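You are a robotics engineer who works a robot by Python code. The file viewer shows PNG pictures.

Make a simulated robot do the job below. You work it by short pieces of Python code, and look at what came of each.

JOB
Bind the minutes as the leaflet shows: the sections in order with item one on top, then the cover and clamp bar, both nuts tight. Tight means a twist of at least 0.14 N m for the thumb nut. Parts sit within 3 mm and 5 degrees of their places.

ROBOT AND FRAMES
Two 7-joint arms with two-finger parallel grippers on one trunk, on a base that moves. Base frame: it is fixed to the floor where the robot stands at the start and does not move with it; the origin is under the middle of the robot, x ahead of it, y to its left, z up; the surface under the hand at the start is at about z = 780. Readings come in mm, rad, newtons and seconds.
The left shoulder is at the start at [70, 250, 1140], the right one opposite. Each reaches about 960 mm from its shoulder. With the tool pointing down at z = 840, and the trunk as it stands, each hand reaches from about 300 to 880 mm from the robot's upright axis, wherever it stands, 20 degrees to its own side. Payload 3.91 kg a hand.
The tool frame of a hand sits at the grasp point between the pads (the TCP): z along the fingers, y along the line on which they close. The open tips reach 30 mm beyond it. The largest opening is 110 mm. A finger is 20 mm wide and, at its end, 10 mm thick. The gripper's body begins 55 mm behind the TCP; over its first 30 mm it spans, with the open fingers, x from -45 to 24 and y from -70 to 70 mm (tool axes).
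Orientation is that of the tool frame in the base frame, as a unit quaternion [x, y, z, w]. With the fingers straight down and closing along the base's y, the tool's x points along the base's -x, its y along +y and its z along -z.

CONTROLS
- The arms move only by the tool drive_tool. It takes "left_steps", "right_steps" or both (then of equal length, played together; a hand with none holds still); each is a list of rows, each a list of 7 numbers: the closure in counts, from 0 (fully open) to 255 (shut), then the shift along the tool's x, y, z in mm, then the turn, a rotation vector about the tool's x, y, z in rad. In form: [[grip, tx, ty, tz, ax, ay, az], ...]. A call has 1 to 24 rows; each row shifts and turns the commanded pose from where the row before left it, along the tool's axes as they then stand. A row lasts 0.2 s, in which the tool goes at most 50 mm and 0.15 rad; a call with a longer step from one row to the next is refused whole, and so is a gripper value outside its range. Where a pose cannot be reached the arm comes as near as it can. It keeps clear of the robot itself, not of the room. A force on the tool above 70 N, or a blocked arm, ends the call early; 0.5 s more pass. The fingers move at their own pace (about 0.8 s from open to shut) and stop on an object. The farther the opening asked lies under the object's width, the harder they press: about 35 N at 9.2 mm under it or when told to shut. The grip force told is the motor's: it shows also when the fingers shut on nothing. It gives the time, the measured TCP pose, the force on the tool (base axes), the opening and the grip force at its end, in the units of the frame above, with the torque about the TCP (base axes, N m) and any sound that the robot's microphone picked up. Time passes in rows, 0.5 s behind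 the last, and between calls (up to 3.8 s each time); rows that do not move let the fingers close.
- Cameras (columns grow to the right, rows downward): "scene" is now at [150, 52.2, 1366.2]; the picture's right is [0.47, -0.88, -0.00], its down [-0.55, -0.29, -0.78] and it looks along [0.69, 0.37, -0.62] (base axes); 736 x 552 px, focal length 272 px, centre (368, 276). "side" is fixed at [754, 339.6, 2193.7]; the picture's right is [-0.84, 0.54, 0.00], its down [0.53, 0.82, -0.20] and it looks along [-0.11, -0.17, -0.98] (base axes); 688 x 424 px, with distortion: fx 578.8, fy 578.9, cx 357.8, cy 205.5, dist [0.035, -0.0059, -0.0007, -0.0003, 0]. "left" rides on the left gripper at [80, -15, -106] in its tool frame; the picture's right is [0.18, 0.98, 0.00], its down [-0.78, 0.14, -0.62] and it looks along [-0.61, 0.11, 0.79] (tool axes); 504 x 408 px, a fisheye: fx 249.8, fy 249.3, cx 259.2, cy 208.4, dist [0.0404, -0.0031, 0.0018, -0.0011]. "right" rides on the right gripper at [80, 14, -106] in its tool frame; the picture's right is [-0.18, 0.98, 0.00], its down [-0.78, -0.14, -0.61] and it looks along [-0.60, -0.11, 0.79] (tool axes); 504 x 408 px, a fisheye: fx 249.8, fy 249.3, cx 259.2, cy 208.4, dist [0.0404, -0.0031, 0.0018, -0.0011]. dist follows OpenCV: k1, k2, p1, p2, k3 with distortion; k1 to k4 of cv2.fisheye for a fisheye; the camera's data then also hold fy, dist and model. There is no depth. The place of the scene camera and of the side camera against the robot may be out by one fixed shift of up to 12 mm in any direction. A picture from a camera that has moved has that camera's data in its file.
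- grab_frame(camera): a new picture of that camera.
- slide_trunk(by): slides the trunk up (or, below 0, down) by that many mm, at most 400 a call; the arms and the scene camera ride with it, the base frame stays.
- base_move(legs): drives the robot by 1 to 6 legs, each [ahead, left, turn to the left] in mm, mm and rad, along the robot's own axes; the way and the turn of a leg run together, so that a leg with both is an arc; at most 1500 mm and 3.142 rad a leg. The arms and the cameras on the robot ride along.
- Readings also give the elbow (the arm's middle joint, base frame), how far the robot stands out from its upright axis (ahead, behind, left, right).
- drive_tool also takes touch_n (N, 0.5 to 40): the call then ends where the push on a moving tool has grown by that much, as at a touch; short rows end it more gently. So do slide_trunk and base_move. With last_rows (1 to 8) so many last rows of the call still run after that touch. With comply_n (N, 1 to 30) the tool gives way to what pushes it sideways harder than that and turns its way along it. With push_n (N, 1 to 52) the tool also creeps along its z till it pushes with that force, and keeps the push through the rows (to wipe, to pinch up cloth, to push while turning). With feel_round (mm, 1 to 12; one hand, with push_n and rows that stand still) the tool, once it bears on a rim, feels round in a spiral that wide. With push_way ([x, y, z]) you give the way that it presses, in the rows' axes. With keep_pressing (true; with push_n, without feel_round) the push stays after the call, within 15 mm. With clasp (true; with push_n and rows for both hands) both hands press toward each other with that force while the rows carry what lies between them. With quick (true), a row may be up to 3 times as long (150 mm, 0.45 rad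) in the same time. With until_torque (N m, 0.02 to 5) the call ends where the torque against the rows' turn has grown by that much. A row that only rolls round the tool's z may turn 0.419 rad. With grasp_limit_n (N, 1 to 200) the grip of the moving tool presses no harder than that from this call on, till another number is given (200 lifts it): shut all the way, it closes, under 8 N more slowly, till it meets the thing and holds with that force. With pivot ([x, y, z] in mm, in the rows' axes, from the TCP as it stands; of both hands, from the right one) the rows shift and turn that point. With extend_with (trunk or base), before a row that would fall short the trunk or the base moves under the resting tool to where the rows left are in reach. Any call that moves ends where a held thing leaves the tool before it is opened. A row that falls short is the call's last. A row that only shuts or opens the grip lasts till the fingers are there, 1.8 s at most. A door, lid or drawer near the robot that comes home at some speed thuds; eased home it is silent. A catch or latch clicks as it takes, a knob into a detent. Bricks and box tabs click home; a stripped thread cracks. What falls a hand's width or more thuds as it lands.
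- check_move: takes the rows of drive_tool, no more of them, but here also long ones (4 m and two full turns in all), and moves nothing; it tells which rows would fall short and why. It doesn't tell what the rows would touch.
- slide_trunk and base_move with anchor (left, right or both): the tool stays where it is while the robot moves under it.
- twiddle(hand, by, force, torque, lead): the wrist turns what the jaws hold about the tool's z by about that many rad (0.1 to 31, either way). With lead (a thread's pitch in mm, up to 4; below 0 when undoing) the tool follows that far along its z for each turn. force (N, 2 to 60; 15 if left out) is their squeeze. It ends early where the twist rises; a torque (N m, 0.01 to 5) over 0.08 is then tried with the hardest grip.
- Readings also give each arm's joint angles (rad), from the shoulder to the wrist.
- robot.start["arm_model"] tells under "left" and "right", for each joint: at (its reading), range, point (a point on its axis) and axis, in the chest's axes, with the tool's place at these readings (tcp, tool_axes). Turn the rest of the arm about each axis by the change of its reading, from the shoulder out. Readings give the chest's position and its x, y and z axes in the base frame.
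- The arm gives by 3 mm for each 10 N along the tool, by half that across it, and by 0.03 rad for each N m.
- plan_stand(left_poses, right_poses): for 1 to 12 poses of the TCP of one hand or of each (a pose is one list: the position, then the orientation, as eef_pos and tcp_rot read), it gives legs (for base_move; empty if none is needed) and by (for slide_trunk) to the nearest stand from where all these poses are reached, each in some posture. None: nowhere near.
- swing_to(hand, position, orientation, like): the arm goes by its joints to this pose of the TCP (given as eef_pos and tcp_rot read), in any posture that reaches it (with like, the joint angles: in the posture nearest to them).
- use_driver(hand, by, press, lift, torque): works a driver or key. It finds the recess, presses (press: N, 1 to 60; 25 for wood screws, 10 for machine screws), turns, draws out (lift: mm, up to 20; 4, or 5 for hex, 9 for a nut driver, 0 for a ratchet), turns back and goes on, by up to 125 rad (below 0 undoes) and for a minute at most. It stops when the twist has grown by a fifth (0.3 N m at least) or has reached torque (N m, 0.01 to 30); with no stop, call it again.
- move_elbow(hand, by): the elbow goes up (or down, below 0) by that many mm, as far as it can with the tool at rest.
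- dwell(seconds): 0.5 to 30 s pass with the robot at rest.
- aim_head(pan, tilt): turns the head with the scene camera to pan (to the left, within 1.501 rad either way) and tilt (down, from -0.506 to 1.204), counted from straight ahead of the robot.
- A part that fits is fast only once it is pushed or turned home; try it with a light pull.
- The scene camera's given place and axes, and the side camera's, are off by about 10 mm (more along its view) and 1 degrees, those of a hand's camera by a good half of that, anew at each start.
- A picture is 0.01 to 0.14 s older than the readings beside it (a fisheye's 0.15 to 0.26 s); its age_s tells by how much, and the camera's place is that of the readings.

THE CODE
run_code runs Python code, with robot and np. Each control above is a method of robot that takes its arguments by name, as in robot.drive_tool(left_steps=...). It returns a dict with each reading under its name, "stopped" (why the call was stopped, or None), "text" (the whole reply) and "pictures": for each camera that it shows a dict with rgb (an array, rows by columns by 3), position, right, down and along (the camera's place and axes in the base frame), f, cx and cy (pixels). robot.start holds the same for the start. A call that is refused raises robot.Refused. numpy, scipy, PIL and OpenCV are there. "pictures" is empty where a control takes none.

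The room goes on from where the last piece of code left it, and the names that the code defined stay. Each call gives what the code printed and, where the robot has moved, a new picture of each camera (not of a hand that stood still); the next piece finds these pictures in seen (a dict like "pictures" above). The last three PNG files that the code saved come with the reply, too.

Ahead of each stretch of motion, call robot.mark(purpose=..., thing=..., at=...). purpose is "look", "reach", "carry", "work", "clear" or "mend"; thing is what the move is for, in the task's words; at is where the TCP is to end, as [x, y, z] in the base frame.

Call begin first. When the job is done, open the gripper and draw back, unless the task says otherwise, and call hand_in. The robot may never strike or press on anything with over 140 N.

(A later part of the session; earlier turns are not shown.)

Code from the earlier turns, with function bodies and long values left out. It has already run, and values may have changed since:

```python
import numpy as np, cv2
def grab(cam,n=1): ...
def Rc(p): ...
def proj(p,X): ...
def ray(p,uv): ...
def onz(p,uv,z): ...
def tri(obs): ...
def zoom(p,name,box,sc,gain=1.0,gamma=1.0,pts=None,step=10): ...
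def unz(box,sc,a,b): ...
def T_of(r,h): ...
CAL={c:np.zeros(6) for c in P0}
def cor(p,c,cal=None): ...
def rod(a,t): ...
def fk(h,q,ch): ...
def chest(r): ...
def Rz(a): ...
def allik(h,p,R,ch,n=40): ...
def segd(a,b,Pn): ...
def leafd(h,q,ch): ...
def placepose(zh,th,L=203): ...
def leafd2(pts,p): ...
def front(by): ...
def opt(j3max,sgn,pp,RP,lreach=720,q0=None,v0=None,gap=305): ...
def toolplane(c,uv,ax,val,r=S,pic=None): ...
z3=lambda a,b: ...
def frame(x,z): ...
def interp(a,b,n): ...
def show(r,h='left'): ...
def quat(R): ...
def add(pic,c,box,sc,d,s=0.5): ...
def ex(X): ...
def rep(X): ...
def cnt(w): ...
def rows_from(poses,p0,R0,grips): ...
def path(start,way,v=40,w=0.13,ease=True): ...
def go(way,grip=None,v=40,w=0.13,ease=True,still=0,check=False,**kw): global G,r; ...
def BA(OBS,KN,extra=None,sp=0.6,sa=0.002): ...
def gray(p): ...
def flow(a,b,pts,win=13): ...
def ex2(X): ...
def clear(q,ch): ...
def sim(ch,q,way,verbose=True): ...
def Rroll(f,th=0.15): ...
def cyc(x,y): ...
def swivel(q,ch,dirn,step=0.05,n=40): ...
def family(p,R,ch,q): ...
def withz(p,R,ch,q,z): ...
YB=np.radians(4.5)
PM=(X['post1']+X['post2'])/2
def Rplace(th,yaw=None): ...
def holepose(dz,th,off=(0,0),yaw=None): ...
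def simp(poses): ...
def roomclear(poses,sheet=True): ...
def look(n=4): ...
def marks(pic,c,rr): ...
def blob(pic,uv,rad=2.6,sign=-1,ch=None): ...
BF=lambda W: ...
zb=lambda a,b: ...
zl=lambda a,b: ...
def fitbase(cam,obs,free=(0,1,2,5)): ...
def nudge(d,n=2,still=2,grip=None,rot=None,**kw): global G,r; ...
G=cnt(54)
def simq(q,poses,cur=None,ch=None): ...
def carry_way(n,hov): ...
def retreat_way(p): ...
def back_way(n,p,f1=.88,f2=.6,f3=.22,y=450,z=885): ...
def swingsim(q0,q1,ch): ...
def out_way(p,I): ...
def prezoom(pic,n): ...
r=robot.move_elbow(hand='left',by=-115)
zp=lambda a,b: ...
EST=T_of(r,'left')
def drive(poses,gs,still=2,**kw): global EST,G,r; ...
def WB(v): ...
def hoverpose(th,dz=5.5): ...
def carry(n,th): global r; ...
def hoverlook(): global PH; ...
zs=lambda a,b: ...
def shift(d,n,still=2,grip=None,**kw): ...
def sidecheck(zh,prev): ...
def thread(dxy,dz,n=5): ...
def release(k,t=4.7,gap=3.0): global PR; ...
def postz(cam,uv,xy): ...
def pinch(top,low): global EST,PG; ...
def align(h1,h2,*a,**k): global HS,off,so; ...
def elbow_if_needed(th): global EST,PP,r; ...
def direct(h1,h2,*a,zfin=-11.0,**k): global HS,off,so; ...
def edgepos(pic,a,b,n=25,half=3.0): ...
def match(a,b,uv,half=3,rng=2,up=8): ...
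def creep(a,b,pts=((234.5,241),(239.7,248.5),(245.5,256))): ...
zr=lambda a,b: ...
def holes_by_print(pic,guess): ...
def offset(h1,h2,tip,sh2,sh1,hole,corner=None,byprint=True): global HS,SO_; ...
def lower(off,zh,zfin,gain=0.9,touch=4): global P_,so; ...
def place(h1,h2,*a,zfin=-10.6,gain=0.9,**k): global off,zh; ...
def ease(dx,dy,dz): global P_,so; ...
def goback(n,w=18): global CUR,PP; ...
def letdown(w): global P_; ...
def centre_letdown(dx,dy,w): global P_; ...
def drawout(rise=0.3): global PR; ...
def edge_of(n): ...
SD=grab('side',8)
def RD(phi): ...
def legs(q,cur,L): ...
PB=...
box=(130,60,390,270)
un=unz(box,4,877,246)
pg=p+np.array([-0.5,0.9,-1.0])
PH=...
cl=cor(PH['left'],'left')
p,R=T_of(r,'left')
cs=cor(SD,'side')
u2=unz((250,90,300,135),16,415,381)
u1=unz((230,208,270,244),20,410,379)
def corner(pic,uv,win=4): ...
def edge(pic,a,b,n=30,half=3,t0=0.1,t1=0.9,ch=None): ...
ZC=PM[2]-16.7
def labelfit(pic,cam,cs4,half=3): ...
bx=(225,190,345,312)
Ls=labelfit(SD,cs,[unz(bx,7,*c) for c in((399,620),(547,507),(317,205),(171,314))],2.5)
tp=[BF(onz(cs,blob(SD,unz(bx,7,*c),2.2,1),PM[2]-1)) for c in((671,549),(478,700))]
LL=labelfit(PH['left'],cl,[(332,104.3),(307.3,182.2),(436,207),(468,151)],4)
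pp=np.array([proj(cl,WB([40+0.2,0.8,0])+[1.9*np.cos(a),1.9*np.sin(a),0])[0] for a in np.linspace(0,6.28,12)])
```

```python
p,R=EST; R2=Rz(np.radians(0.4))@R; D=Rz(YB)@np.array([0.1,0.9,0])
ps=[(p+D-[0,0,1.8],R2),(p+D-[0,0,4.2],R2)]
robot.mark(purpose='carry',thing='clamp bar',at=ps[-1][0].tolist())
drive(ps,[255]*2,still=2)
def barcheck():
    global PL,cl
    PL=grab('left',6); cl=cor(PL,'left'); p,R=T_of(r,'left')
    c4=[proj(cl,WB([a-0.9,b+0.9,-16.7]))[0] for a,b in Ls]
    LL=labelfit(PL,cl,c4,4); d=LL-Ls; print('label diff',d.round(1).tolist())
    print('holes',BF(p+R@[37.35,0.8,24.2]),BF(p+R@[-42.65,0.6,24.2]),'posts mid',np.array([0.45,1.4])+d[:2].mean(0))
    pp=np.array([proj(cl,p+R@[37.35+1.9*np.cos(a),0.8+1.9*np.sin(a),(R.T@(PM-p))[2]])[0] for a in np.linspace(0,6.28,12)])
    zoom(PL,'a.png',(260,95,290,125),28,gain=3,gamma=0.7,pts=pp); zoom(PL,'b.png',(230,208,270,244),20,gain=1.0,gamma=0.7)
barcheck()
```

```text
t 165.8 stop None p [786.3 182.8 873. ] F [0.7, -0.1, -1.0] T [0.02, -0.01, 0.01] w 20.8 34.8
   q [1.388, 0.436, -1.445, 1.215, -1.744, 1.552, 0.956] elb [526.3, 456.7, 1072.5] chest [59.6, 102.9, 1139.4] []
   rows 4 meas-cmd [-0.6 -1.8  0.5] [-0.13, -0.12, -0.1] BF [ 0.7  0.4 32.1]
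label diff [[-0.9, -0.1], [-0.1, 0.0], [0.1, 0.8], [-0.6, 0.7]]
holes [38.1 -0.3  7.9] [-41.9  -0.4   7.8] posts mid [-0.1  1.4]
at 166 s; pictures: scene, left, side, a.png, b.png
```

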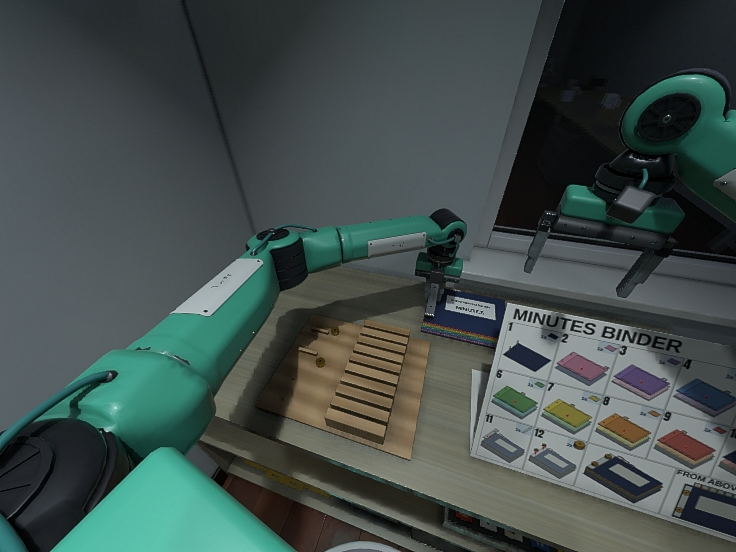

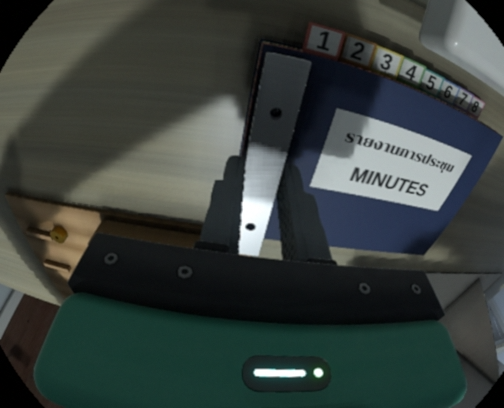

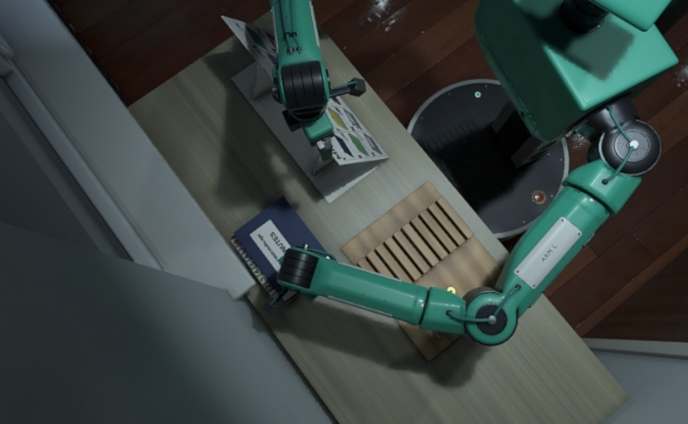

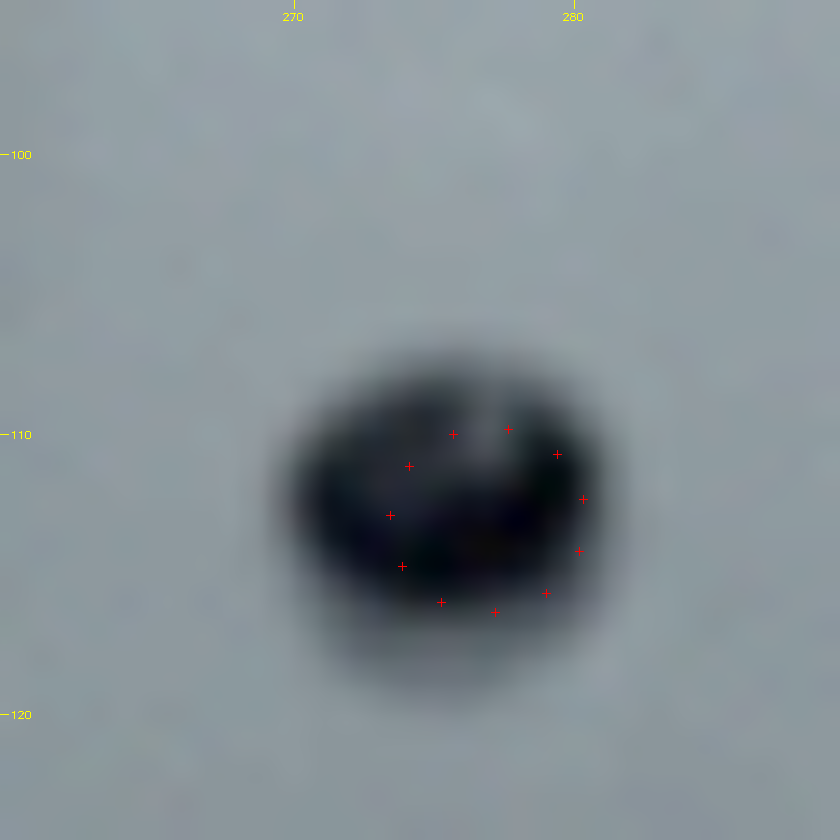

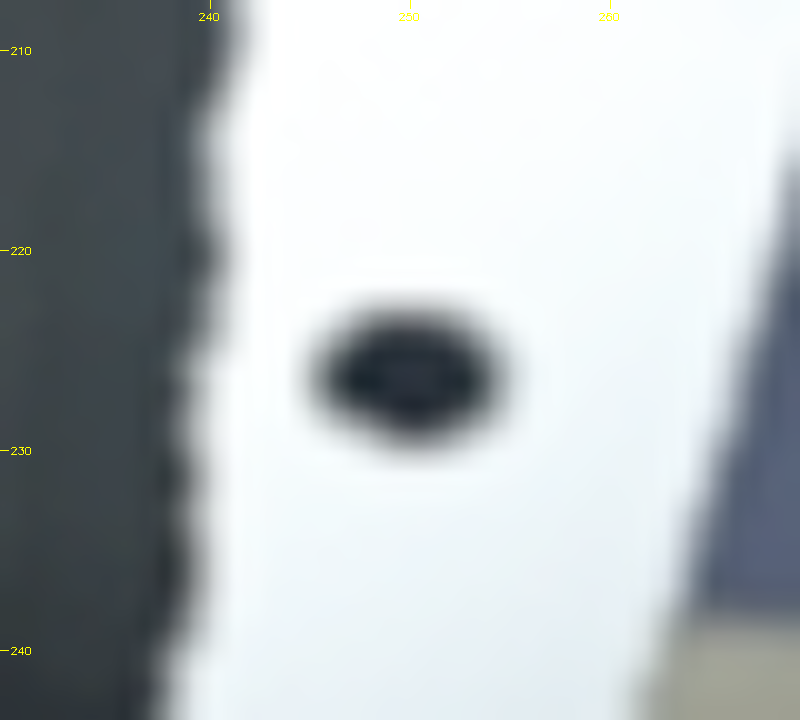

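```python
for i in range(3):
    g=robot.grab_frame(camera='left'); pc=g['pictures']['left']
    if 'left_eef_pos' in g:
        p,R=T_of(g,'left'); print(g['time_s'],p,R.T@(pc['position']-p),(R.T@pc['along']).round(4))
    else: print(g.keys(),pc['position'])
p,R=T_of(r,'left'); print(p,R.T@(PL['position']-p),(R.T@PL['along']).round(4))
print(R.T@(r['pictures']['left']['position']-p) if r['pictures'] else None)
st=robot.start; ps0,Rs0=T_of(st,'left'); print(Rs0.T@(st['pictures']['left']['position']-ps0),(Rs0.T@Rc(st['pictures']['left'])).round(4))
```

```text
dict_keys(['stopped', 'text', 'taken', 'pictures']) [864.7 204.8 979.1]
dict_keys(['stopped', 'text', 'taken', 'pictures']) [864.7 204.8 979.1]
dict_keys(['stopped', 'text', 'taken', 'pictures']) [864.7 204.8 979.1]
[786.3 182.8 873. ] [  80.1  -15.1 -106. ] [-0.6  0.1  0.8]
None
[  80.2  -14.7 -106.7] [[ 0.2 -0.8 -0.6]
 [ 1.   0.1  0.1]
 [-0.  -0.6  0.8]]
at 166 s; pictures: none, as the robot has not moved
```

```python
M0=np.array([80.1,-15.1,-106.0]); p,R=T_of(r,'left'); RC0=R.T@Rc(PL)
def Tpic(pic):
    R=Rc(pic)@RC0.T; return pic['position']-R@M0,R
print(Tpic(PH['left'])[0],Tpic(PL)[0],p)
def tp_(pic,uv,zt):
    p,R=Tpic(pic); c=cor(pic,'left'); o=R.T@(c['position']-p); d=R.T@ray(c,uv); return o+d*(zt-o[2])/d[2]
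HB=[tp_(PL,u,24.2) for u in(u1,u2)]; print(HB,np.linalg.norm(HB[0]-HB[1]))
def barcheck():
    global PL,cl
    PL=grab('left',8); cl=cor(PL,'left'); p,R=Tpic(PL)
    c4=[proj(cl,WB([a-0.9,b+0.9,-16.7]))[0] for a,b in Ls]
    LL=labelfit(PL,cl,c4,4); d=LL-Ls; print('label diff',d.round(1).tolist())
    print('holes',[BF(p+R@h) for h in HB],'posts mid',np.array([0.45,1.4])+d[:2].mean(0))
    pp=np.array([proj(cl,p+R@[HB[1][0]+1.9*np.cos(a),HB[1][1]+1.9*np.sin(a),(R.T@(PM-p))[2]])[0] for a in np.linspace(0,6.28,12)])
    zoom(PL,'a.png',(260,95,290,125),28,gain=4,gamma=0.7,pts=pp); zoom(PL,'b.png',(230,208,270,244),20,gain=1.0,gamma=0.7)
barcheck()
```

```text
[786.  182.6 877.7] [786.3 182.8 873. ] [786.3 182.8 873. ]
[array([-40.4,  -1. ,  24.2]), array([39.3, -0.9, 24.2])] 79.69527377335291
label diff [[-0.9, -0.1], [-0.1, 0.0], [0.1, 0.8], [-0.6, 0.7]]
holes [array([-39.6,   1.2,   7.8]), array([40.1,  1.4,  8. ])] posts mid [-0.1  1.4]
at 166 s; pictures: a.png, b.png
```

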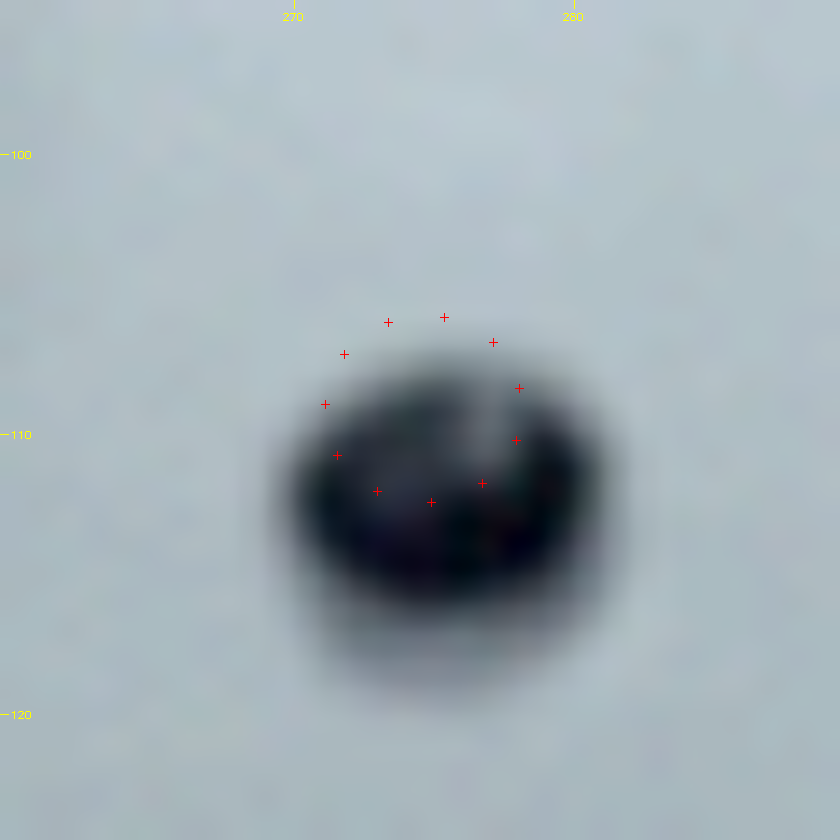

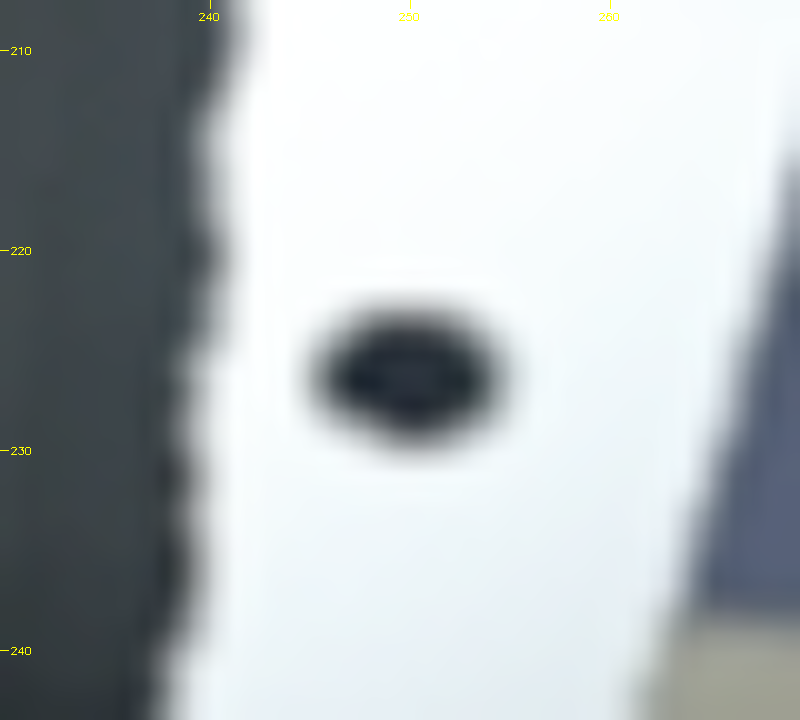

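```python
p,R=EST; print(BF(p))
D=Rz(YB)@np.array([-0.2,0,0]); dz=BF(p)[2]-13.3
ps=[(p+D-[0,0,z],R) for z in (2,5,9,12.5,15.5,dz)]
robot.mark(purpose='carry',thing='clamp bar',at=ps[-1][0].tolist())
drive(ps,[255]*len(ps),still=2,touch_n=4)
barcheck(); zoom(PL,'c.png',(150,20,400,270),4,gain=1.2,gamma=0.7)
```

```text
[ 1.2  1.5 31.7]
t 167.6 stop None p [786.  183.8 854.6] F [-0.9, 0.0, -0.8] T [0.0, -0.02, 0.0] w 20.8 35.1
   q [1.367, 0.433, -1.454, 1.206, -1.756, 1.527, 0.953] elb [528.7, 452.4, 1065.8] chest [59.5, 102.9, 1139.4] []
   rows 8 meas-cmd [-0.5 -0.1  0.4] [-0.08, -0.07, -0.06] BF [ 0.5  1.5 13.7]
label diff [[-1.2, -0.1], [0.1, 0.1], [-0.2, 1.0], [-1.0, 1.1]]
holes [array([-40.6,   1.1, -11. ]), array([ 39.1,   1.2, -10.9])] posts mid [-0.1  1.4]
at 168 s; pictures: scene, left, side, a.png, b.png, c.png
```

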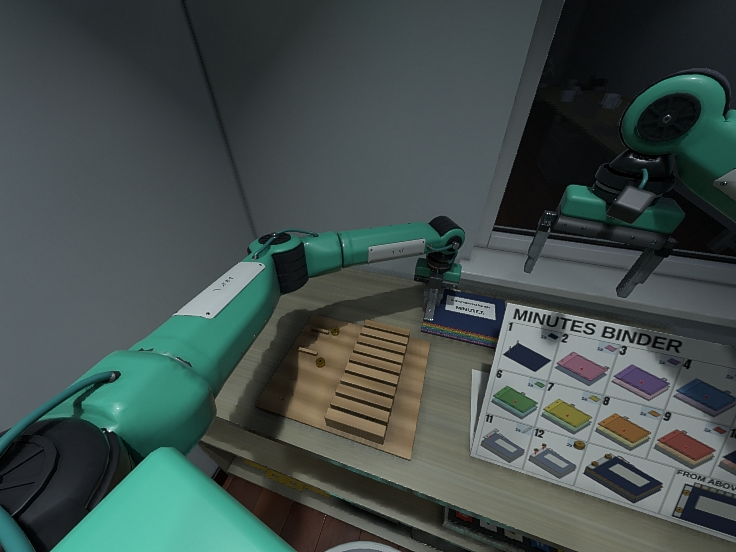

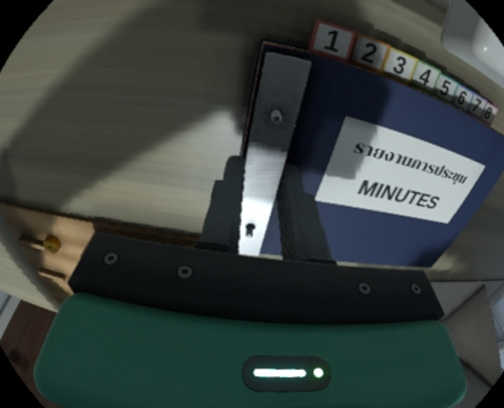

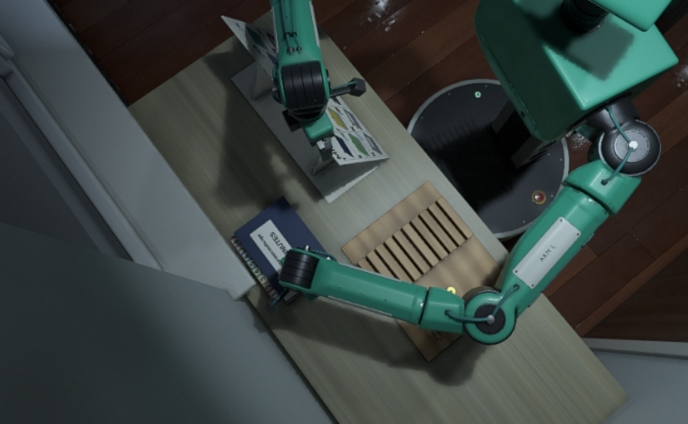

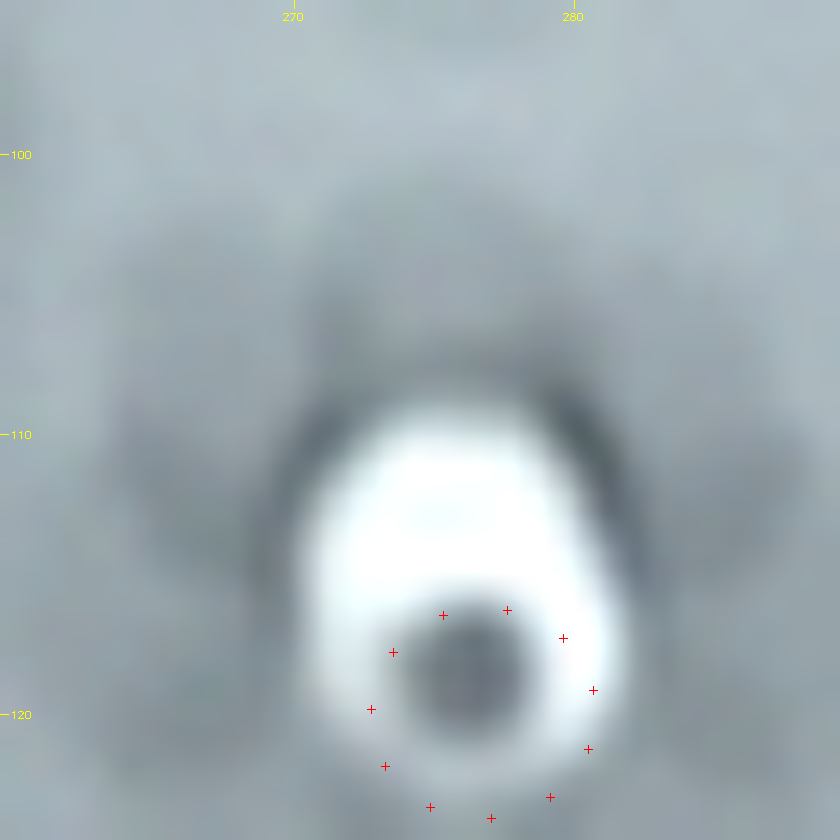

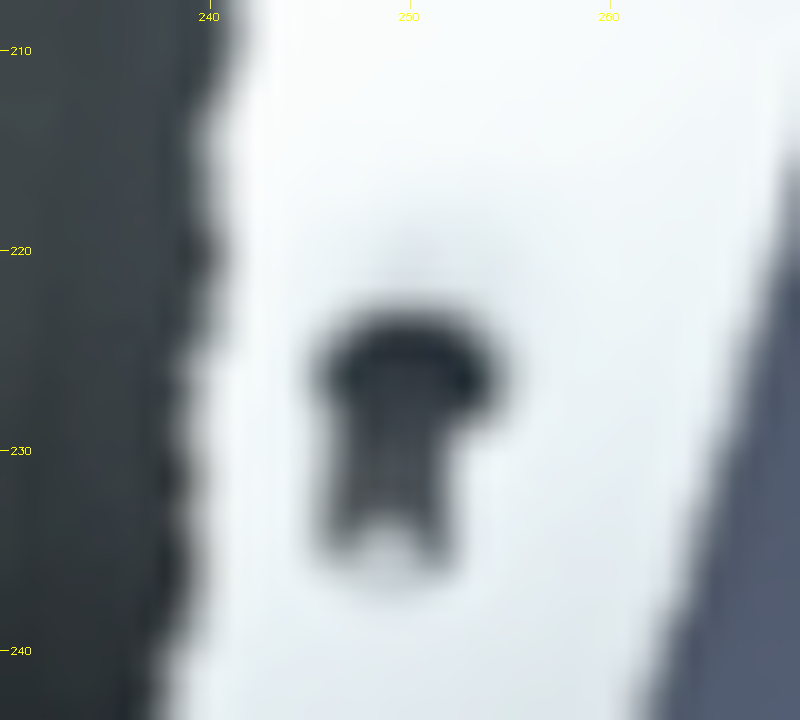

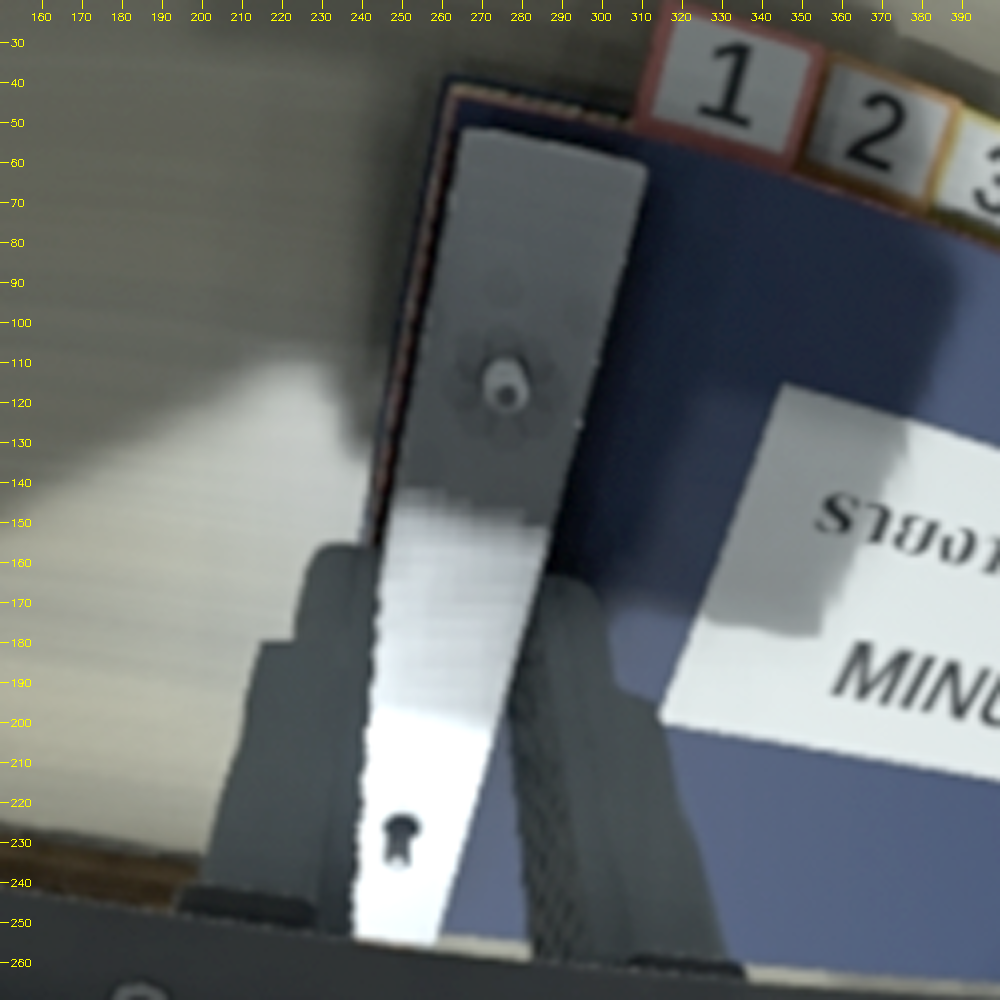

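```python
ut2=unz((260,95,290,125),28,468,680); ut1=unz((230,208,270,244),20,388,552)
print([BF(onz(cl,u,PM[2])) for u in(ut1,ut2)],[tp_(PL,u,13.3) for u in(ut1,ut2)])
print('CAL',CAL['left'])
print('pick pic pose',Tpic(PB['left'])[0],[tp_(PB['left'],unz((130,60,390,270),4,*u),24.2) for u in((572,212),(476,663))])
zoom(PB['left'],'a.png',(160,135,360,265),5,gain=2.0,gamma=0.7)
P00=robot.start['pictures']['left']; zoom(P00,'b.png',(80,110,440,290),3,gain=1.5,gamma=0.7)
zoom(PL,'c.png',(190,140,340,265),7,gain=2.2,gamma=0.7)
```

```text
[array([-38.2,   1.9,   0. ]), array([39.7,  1.7,  0. ])] [array([-38. ,  -1.8,  13.3]), array([39.8, -1.3, 13.3])]
CAL [-1.7  0.6  6.2 -0.   0.  -0. ]
pick pic pose [568.  441.3 828.8] [array([39.4, -2.4, 24.2]), array([-39.6,  -2.1,  24.2])]
at 168 s; pictures: a.png, b.png, c.png
```

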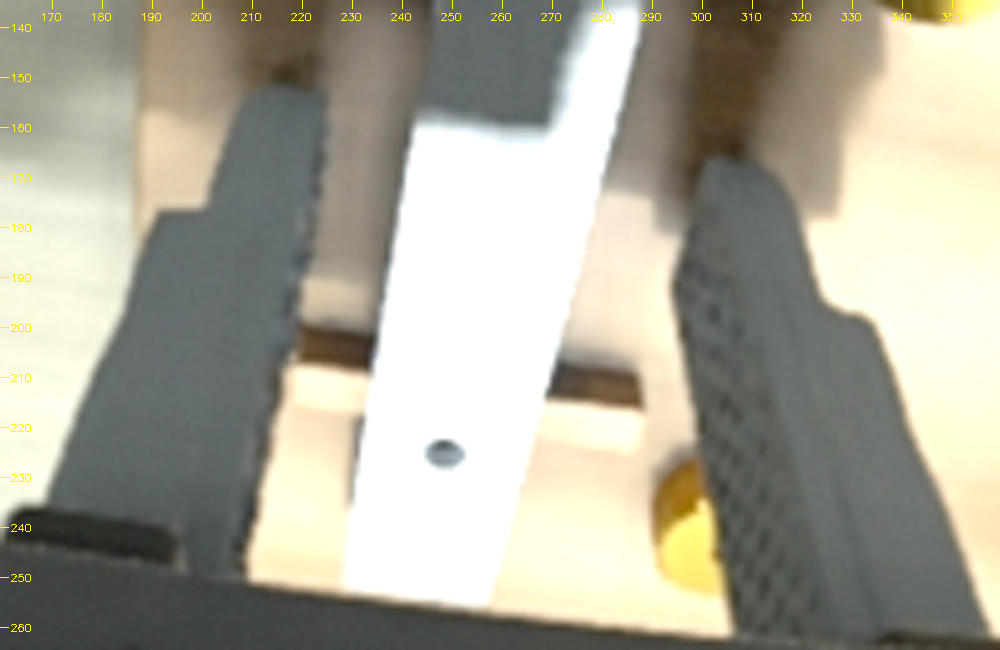

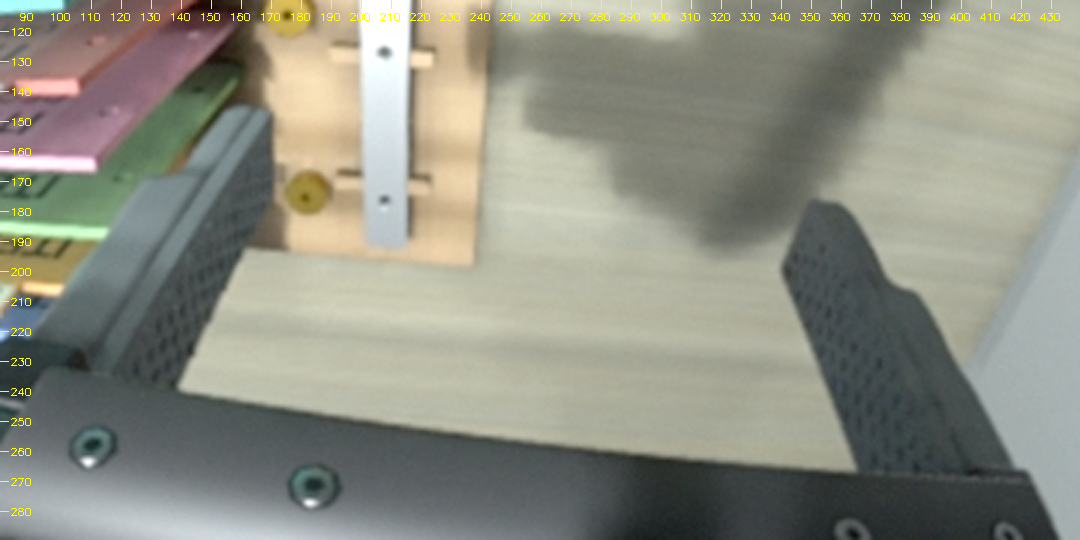

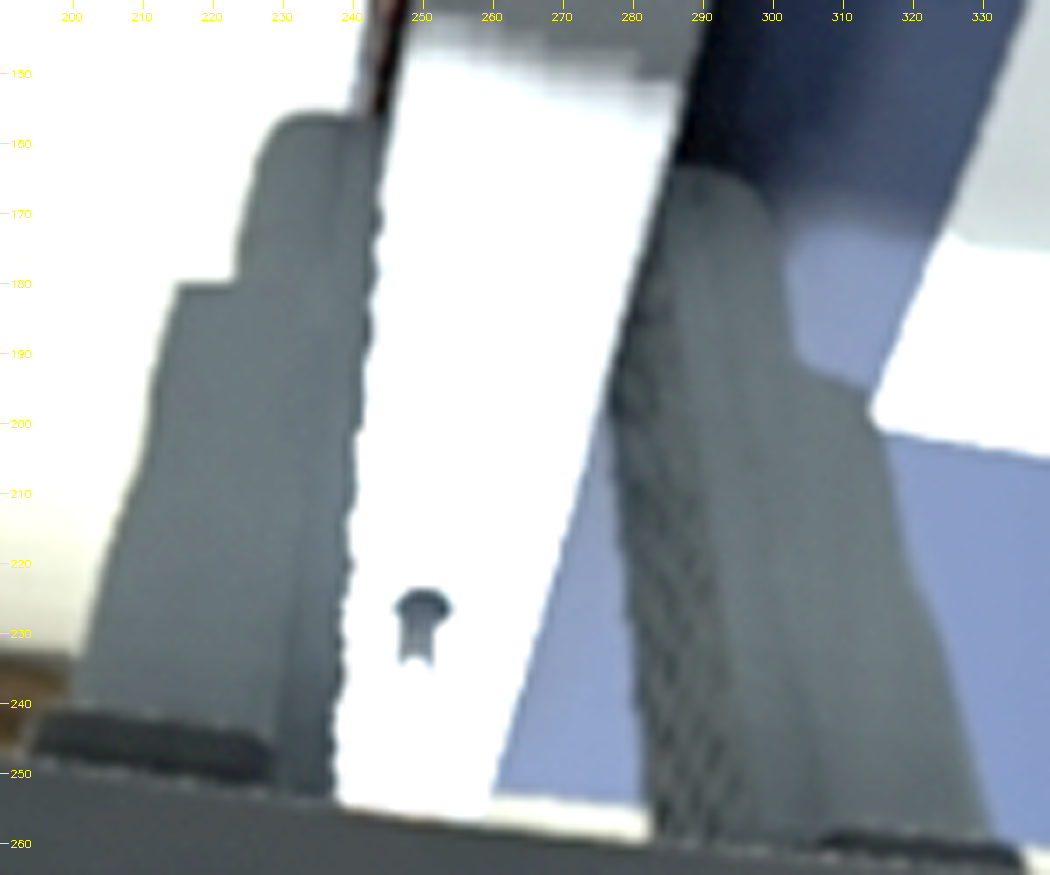

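```python
np.set_printoptions(precision=2,suppress=True)
print(RC0.round(4).tolist()); print((Rs0.T@Rc(st['pictures']['left'])).round(4).tolist()); print(CAL['left'].round(4).tolist())
U,_,Vt=np.linalg.svd(RC0+Rs0.T@Rc(st['pictures']['left'])); RN=U@Vt
def toolcam(d,pic=PL):
    q=dict(pic); q['position']=np.array([80.1,-15,-106.2]); q['right'],q['down'],q['along']=RN.T
    return cor(q,'left',{'left':d})
TC0=toolcam(CAL['left']); print(TC0['position'])
def onpl(c,uv,ax,val):
    o=c['position']; d=ray(c,uv); return o+d*(val-o[ax])/d[ax]
za=lambda a,b:unz((160,135,360,265),5,a,b); zb=lambda a,b:unz((80,110,440,290),3,a,b); zc=lambda a,b:unz((190,140,340,265),7,a,b)
E={}
E['R far 44']=(edge(PB['left'],za(673,290),za(735,630),half=3),1,22.05)
E['R far 110']=(edge(P00,zb(783,270),zb(860,470),half=3),1,55)
E['L far 110']=(edge(P00,zb(268,200),zb(178,385),half=3),1,-55)
E['L near 44']=(edge(PB['left'],za(326,100),za(247,570),half=3),0,10)
E['R tipside 44']=(edge(PB['left'],za(706,165),za(673,280),half=2,t0=0.2,t1=0.8),1,22.05)
E['R tipside 110']=(edge(P00,zb(810,205),zb(783,265),half=2,t0=0.2,t1=0.8),1,55)
E['L tip 44']=(edge(PB['left'],za(262,86),za(315,90),half=2,n=8),0,10)
E['R tip 44']=(edge(PB['left'],za(712,157),za(750,162),half=2,n=8),0,10)
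for k,(e,ax,val) in E.items():
    W=np.array([onpl(TC0,u,ax,val) for u in e]); print(k,W[:len(W)//3].mean(0),W[-len(W)//3:].mean(0))
print([onpl(TC0,u,2,24.2) for u in(u1,u2)])
```

```text
[[0.1786, -0.7741, -0.6073], [0.9839, 0.1425, 0.1077], [0.0031, -0.6168, 0.7871]]
[[0.1778, -0.7744, -0.6072], [0.9841, 0.1386, 0.1114], [-0.0021, -0.6173, 0.7867]]
[-1.7029, 0.6048, 6.2429, -0.0113, 0.0042, -0.0012]
[  75.54  -15.91 -101.66]
R far 44 [-9.43 22.05 11.54] [ -9.65  22.05 -18.11]
R far 110 [-10.17  55.    12.94] [-10.13  55.   -17.78]
L far 110 [ -8.03 -55.     8.29] [ -8.24 -55.   -19.61]
L near 44 [ 10.   -21.62   3.18] [ 10.   -21.2  -33.92]
R tipside 44 [ 3.1  22.05 29.18] [-3.42 22.05 28.25]
R tipside 110 [ 2.67 55.   29.32] [-3.96 55.   29.17]
L tip 44 [ 10.   -30.04  27.6 ] [ 10.   -26.14  27.18]
R tip 44 [10.   23.05 27.75] [10.   25.86 26.98]
[array([-40.58,  -0.61,  24.2 ]), array([39.25, -0.47, 24.2 ])]
at 168 s; pictures: none, as the robot has not moved
```

```python
np.set_printoptions(precision=1,suppress=True)
c_=cor(PB['left'],'left'); bz=lambda a,b:unz((130,60,390,270),4,a,b)
print('rest2 end',[onz(c_,bz(*u),796.5) for u in((760,250),(750,300))],'rest1 end',[onz(c_,bz(*u),796.5) for u in((635,628),(633,660))])
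print('nut1 side',onz(cs,blob(SD,unz((400,270,490,345),11,562,235)),798.6),'nut2 side',onz(cs,blob(SD,unz((400,270,490,345),11,218,535)),798.6))
N1=onz(cs,blob(SD,unz((400,270,490,345),11,562,235)),798.6)
p,R=EST; RN1=RD(-85.5); goal=np.array([N1[0],N1[1],787.5+30+3])
way=[(p+[0,0,3],R),(p+[-4,3,24],R),((700,262,888),RD(-22)),((560,365,872),RD(-75)),(goal+[1,-1,26],RN1),(goal,RN1)]
ps=path(EST,way,v=42,w=0.135); print(len(ps)); print(roomclear(ps,False)[:,2:].min(0)); q=simp(ps)
legs(q,fk('left',q,chest(r))[:2],[('p1',[((525,385,860),RN1),((720,205,885),RN1),((746,180,874),RN1)]),('tw',[((746,180,860),RD(-175))])])
print([BF(a).round().tolist() for a,b in ps[:5]])
```

```text
rest2 end [array([607.1, 418.8, 796.5]), array([599.5, 417.4, 796.5])] rest1 end [array([536.5, 413.6, 796.5]), array([529.1, 411.4, 796.5])]
nut1 side [515.7 392.1 798.6] nut2 side [614.1 403.6 798.6]
17
[ 35.   99.  790.5]
end q [1.23, 1.26, -1.57, 2.2, -1.85, 1.37, -0.42] elbow [ 323.  701. 1093.] clear rack/table/wall [ 41. 192.  52.]
p1 10
   q [1.4, 0.49, -1.5, 1.37, -1.71, 1.53, -0.51] elbow [ 524.  476. 1081.] clear [ 48. 200.  53.] max dq 0.13
tw 13
   q [1.42, 0.49, -1.56, 1.36, -1.69, 1.48, -2.07] elbow [ 525.  475. 1085.] clear [ 89. 228. 294.] max dq 0.13
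[[-2.0, 4.0, 34.0], [-12.0, 14.0, 41.0], [-30.0, 34.0, 44.0], [-51.0, 56.0, 46.0], [-71.0, 78.0, 47.0]]
at 168 s; pictures: none, as the robot has not moved
```

```python
p,R=EST; g36=cnt(36)
way=[(p+[-2,2,24],R),((700,262,888),RD(-22)),((560,365,872),RD(-75)),(goal+[1,-1,26],RN1),(goal,RN1)]
ps=path(EST,way,v=42,w=0.14)
robot.mark(purpose='clear',thing='clamp bar',at=ps[1][0].tolist())
drive([(p,R)],[g36],still=0)
EST=(p,R)
robot.mark(purpose='reach',thing='thumb nut',at=goal.tolist())
drive(ps,[g36]*len(ps),still=2)
PN=look(4); zoom(PN['left'],'a.png',(200,120,330,230),8,gain=1.4,gamma=0.7); zoom(PN['side'],'b.png',(270,240,345,312),13,gamma=0.9)
print(Tpic(PN['left'])[0],EST[0])
```

```text
t 168.2 stop None p [786.2 183.5 854.5] F [0.6, 0.1, 1.0] T [0.01, 0.01, -0.01] w 35.9 0.0
   q [1.367, 0.431, -1.454, 1.203, -1.756, 1.529, 0.951] elb [528.7, 452.4, 1065.8] chest [59.5, 102.9, 1139.4] []
   rows 1 meas-cmd [-0.1 -0.3  0.1] [-0.05, 0.07, -0.03] BF [ 0.7  1.2 13.6]
t 172.9 stop None p [516.9 390.2 822.7] F [-0.1, 0.1, -0.1] T [-0.02, -0.02, 0.01] w 35.9 0.1
   q [1.201, 1.244, -1.546, 2.19, -1.862, 1.377, -0.41] elb [322.9, 700.0, 1087.1] chest [58.1, 103.4, 1143.8] []
   rows 19 meas-cmd [ 1.2 -1.9  2.2] [-0.09, 0.24, 0.28] BF [-251.6  228.3  -18.2]
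[514.5 392.1 822.1] [516.2 391.3 821.4]
at 173 s; pictures: scene, left, side, a.png, b.png
```

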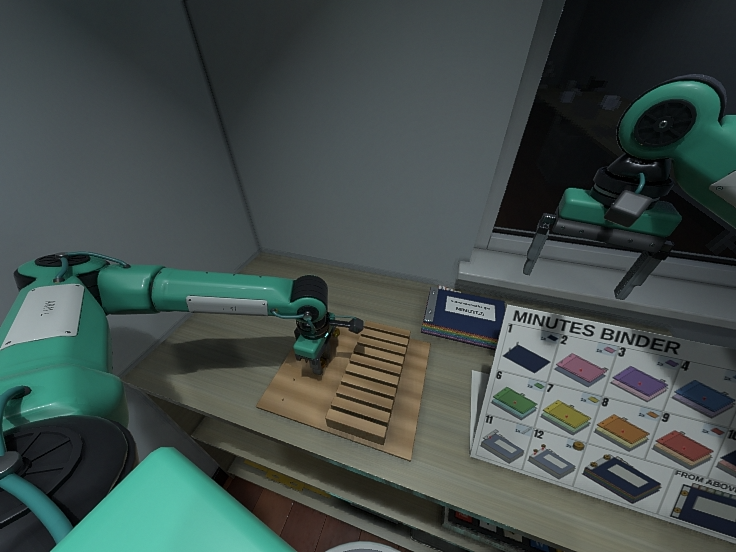

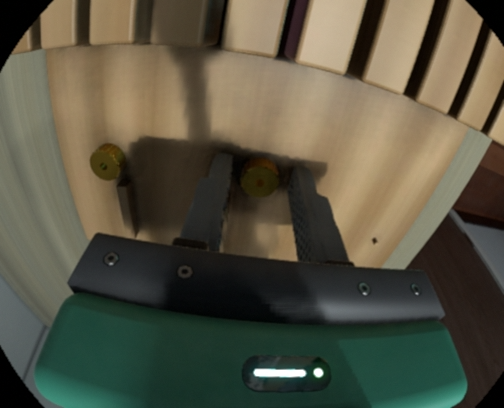

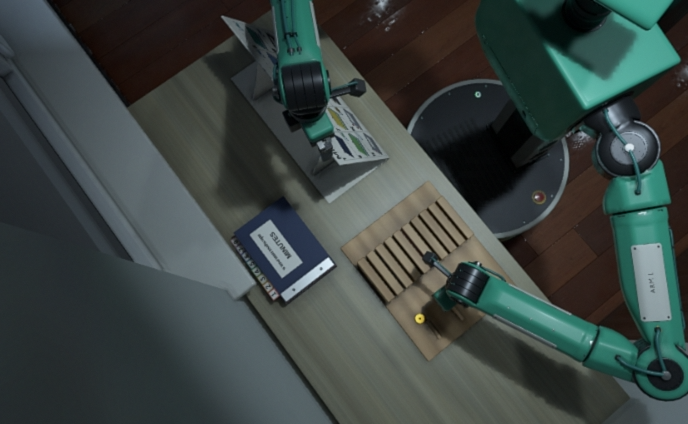

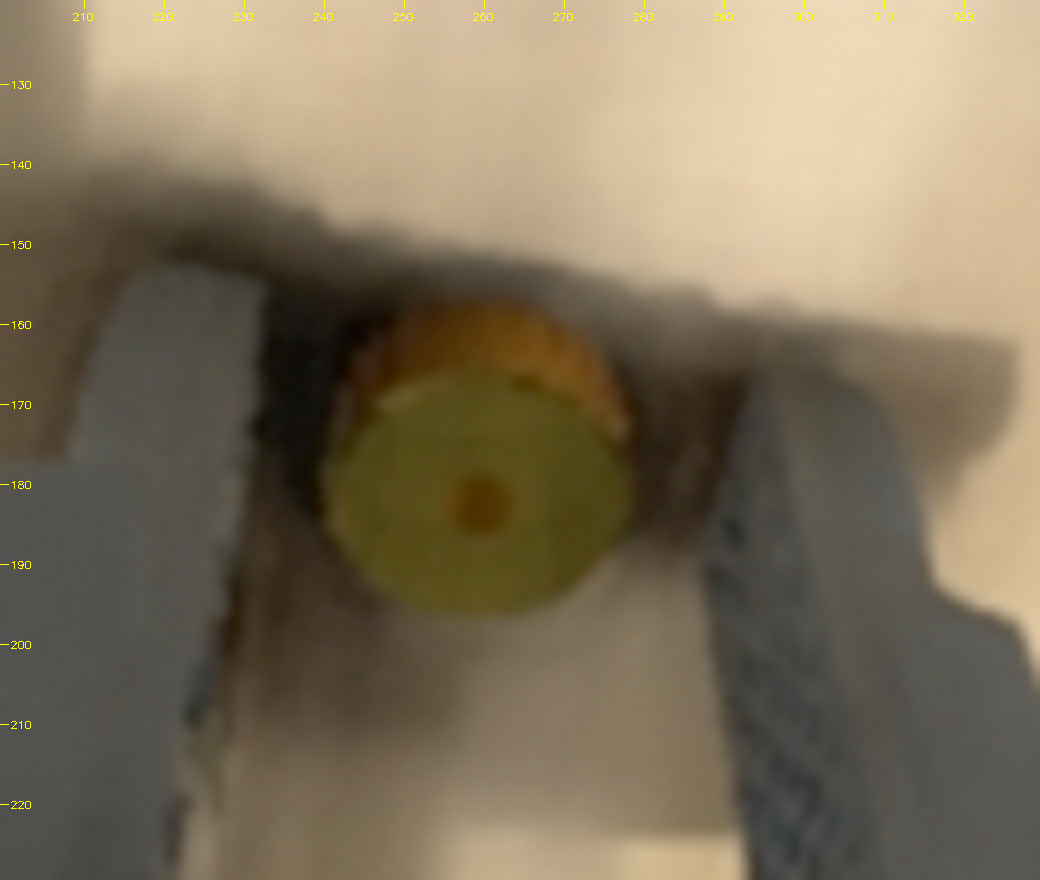

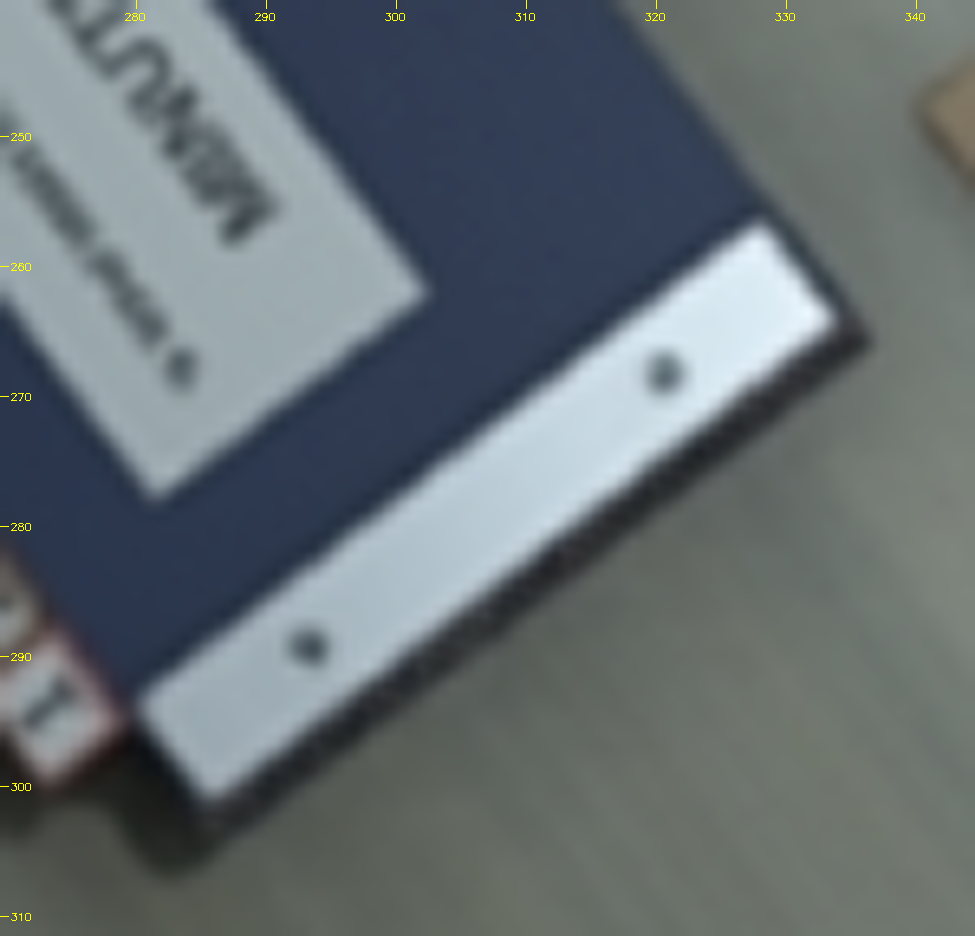

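```python
zn=lambda a,b:unz((200,120,330,230),8,a,b)
zoom(PN['left'],'a.png',(80,135,135,190),16,gain=2,gamma=0.7)
un=blob(PN['left'],zn(481,503),5.0,-1,1); un2=blob(PN['left'],(103,165.5),3.5,-1,1); print(un,un2)
for zt in(21,22,23,24,25):
    a=onpl(TC0,un,2,zt); b=onpl(TC0,un2,2,zt); print(zt,a,np.linalg.norm(a-b).round(2),np.linalg.norm(onpl(TC0,zn(325,485),2,zt)-onpl(TC0,zn(634,500),2,zt)).round(2))
print(np.linalg.norm(N1-np.array([614.1,403.6,798.6])))
# height of the nut from its lower rim
for zt in (23,):
    t=onpl(TC0,zn(485,368),2,zt); print(t, onpl(TC0,zn(485,302),0,t[0]))
print([BF(onz(cs,blob(PN['side'],unz((270,240,345,312),13,*u)),PM[2]-6)) for u in((664,373),(308,648))])
```

```text
[259.5 182.7] [104.7 167.5]
21 [-2.2 -1.1 21. ] 97.39 22.51
22 [-2.9 -1.  22. ] 98.18 22.69
23 [-3.5 -0.9 23. ] 98.98 22.87
24 [-4.1 -0.7 24. ] 99.77 23.06
25 [-4.8 -0.6 25. ] 100.57 23.24
99.09450845507675
[ 8.  -2.6 23. ] [ 8.  -2.5 33.3]
[array([-39.5,   1.8,  -6. ]), array([39.7,  1.8, -6. ])]
at 173 s; pictures: a.png
```

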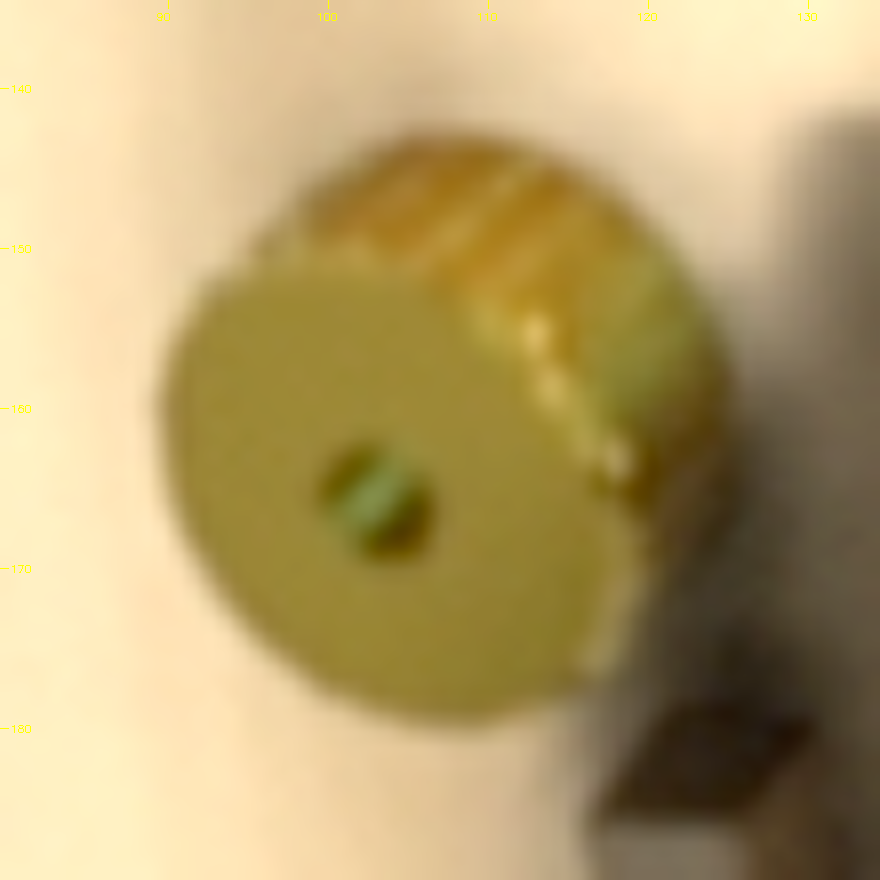

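```python
un2=np.array([103.1,165.9])
for zt in(21,22,23): print(zt,np.linalg.norm(onpl(TC0,un,2,zt)-onpl(TC0,un2,2,zt)).round(2))
p,R=EST; pg=p+R@np.array([-3.0,-0.4,0.6])
robot.mark(purpose='reach',thing='thumb nut',at=pg.tolist())
drive([(pg,RN1),(pg,RN1),(pg,RN1)],[G,G,255],still=1)
PN2=grab('left',5); zoom(PN2,'a.png',(200,120,330,230),8,gain=1.6,gamma=0.7)
un=blob(PN2,(259.5,179),5.0,-1,1); print(un,[onpl(TC0,un,2,z) for z in(21,22)],Tpic(PN2)[0])
```

```text
21 98.34
22 99.15
23 99.95
t 174.0 stop None p [515.  393.4 821.5] F [-0.6, 0.2, 0.2] T [0.0, 0.03, -0.02] w 19.3 34.7
   q [1.199, 1.253, -1.546, 2.194, -1.868, 1.374, -0.421] elb [319.9, 702.3, 1091.2] chest [58.0, 103.4, 1143.8] []
   rows 4 meas-cmd [-1.3 -1.   0.7] [0.08, -0.08, -0.2] BF [-253.2  231.7  -19.4]
[261.  180.1] [array([-0.3, -0.6, 21. ]), array([-1. , -0.4, 22. ])] [514.5 393.9 821.5]
at 174 s; pictures: scene, left, side, a.png
```

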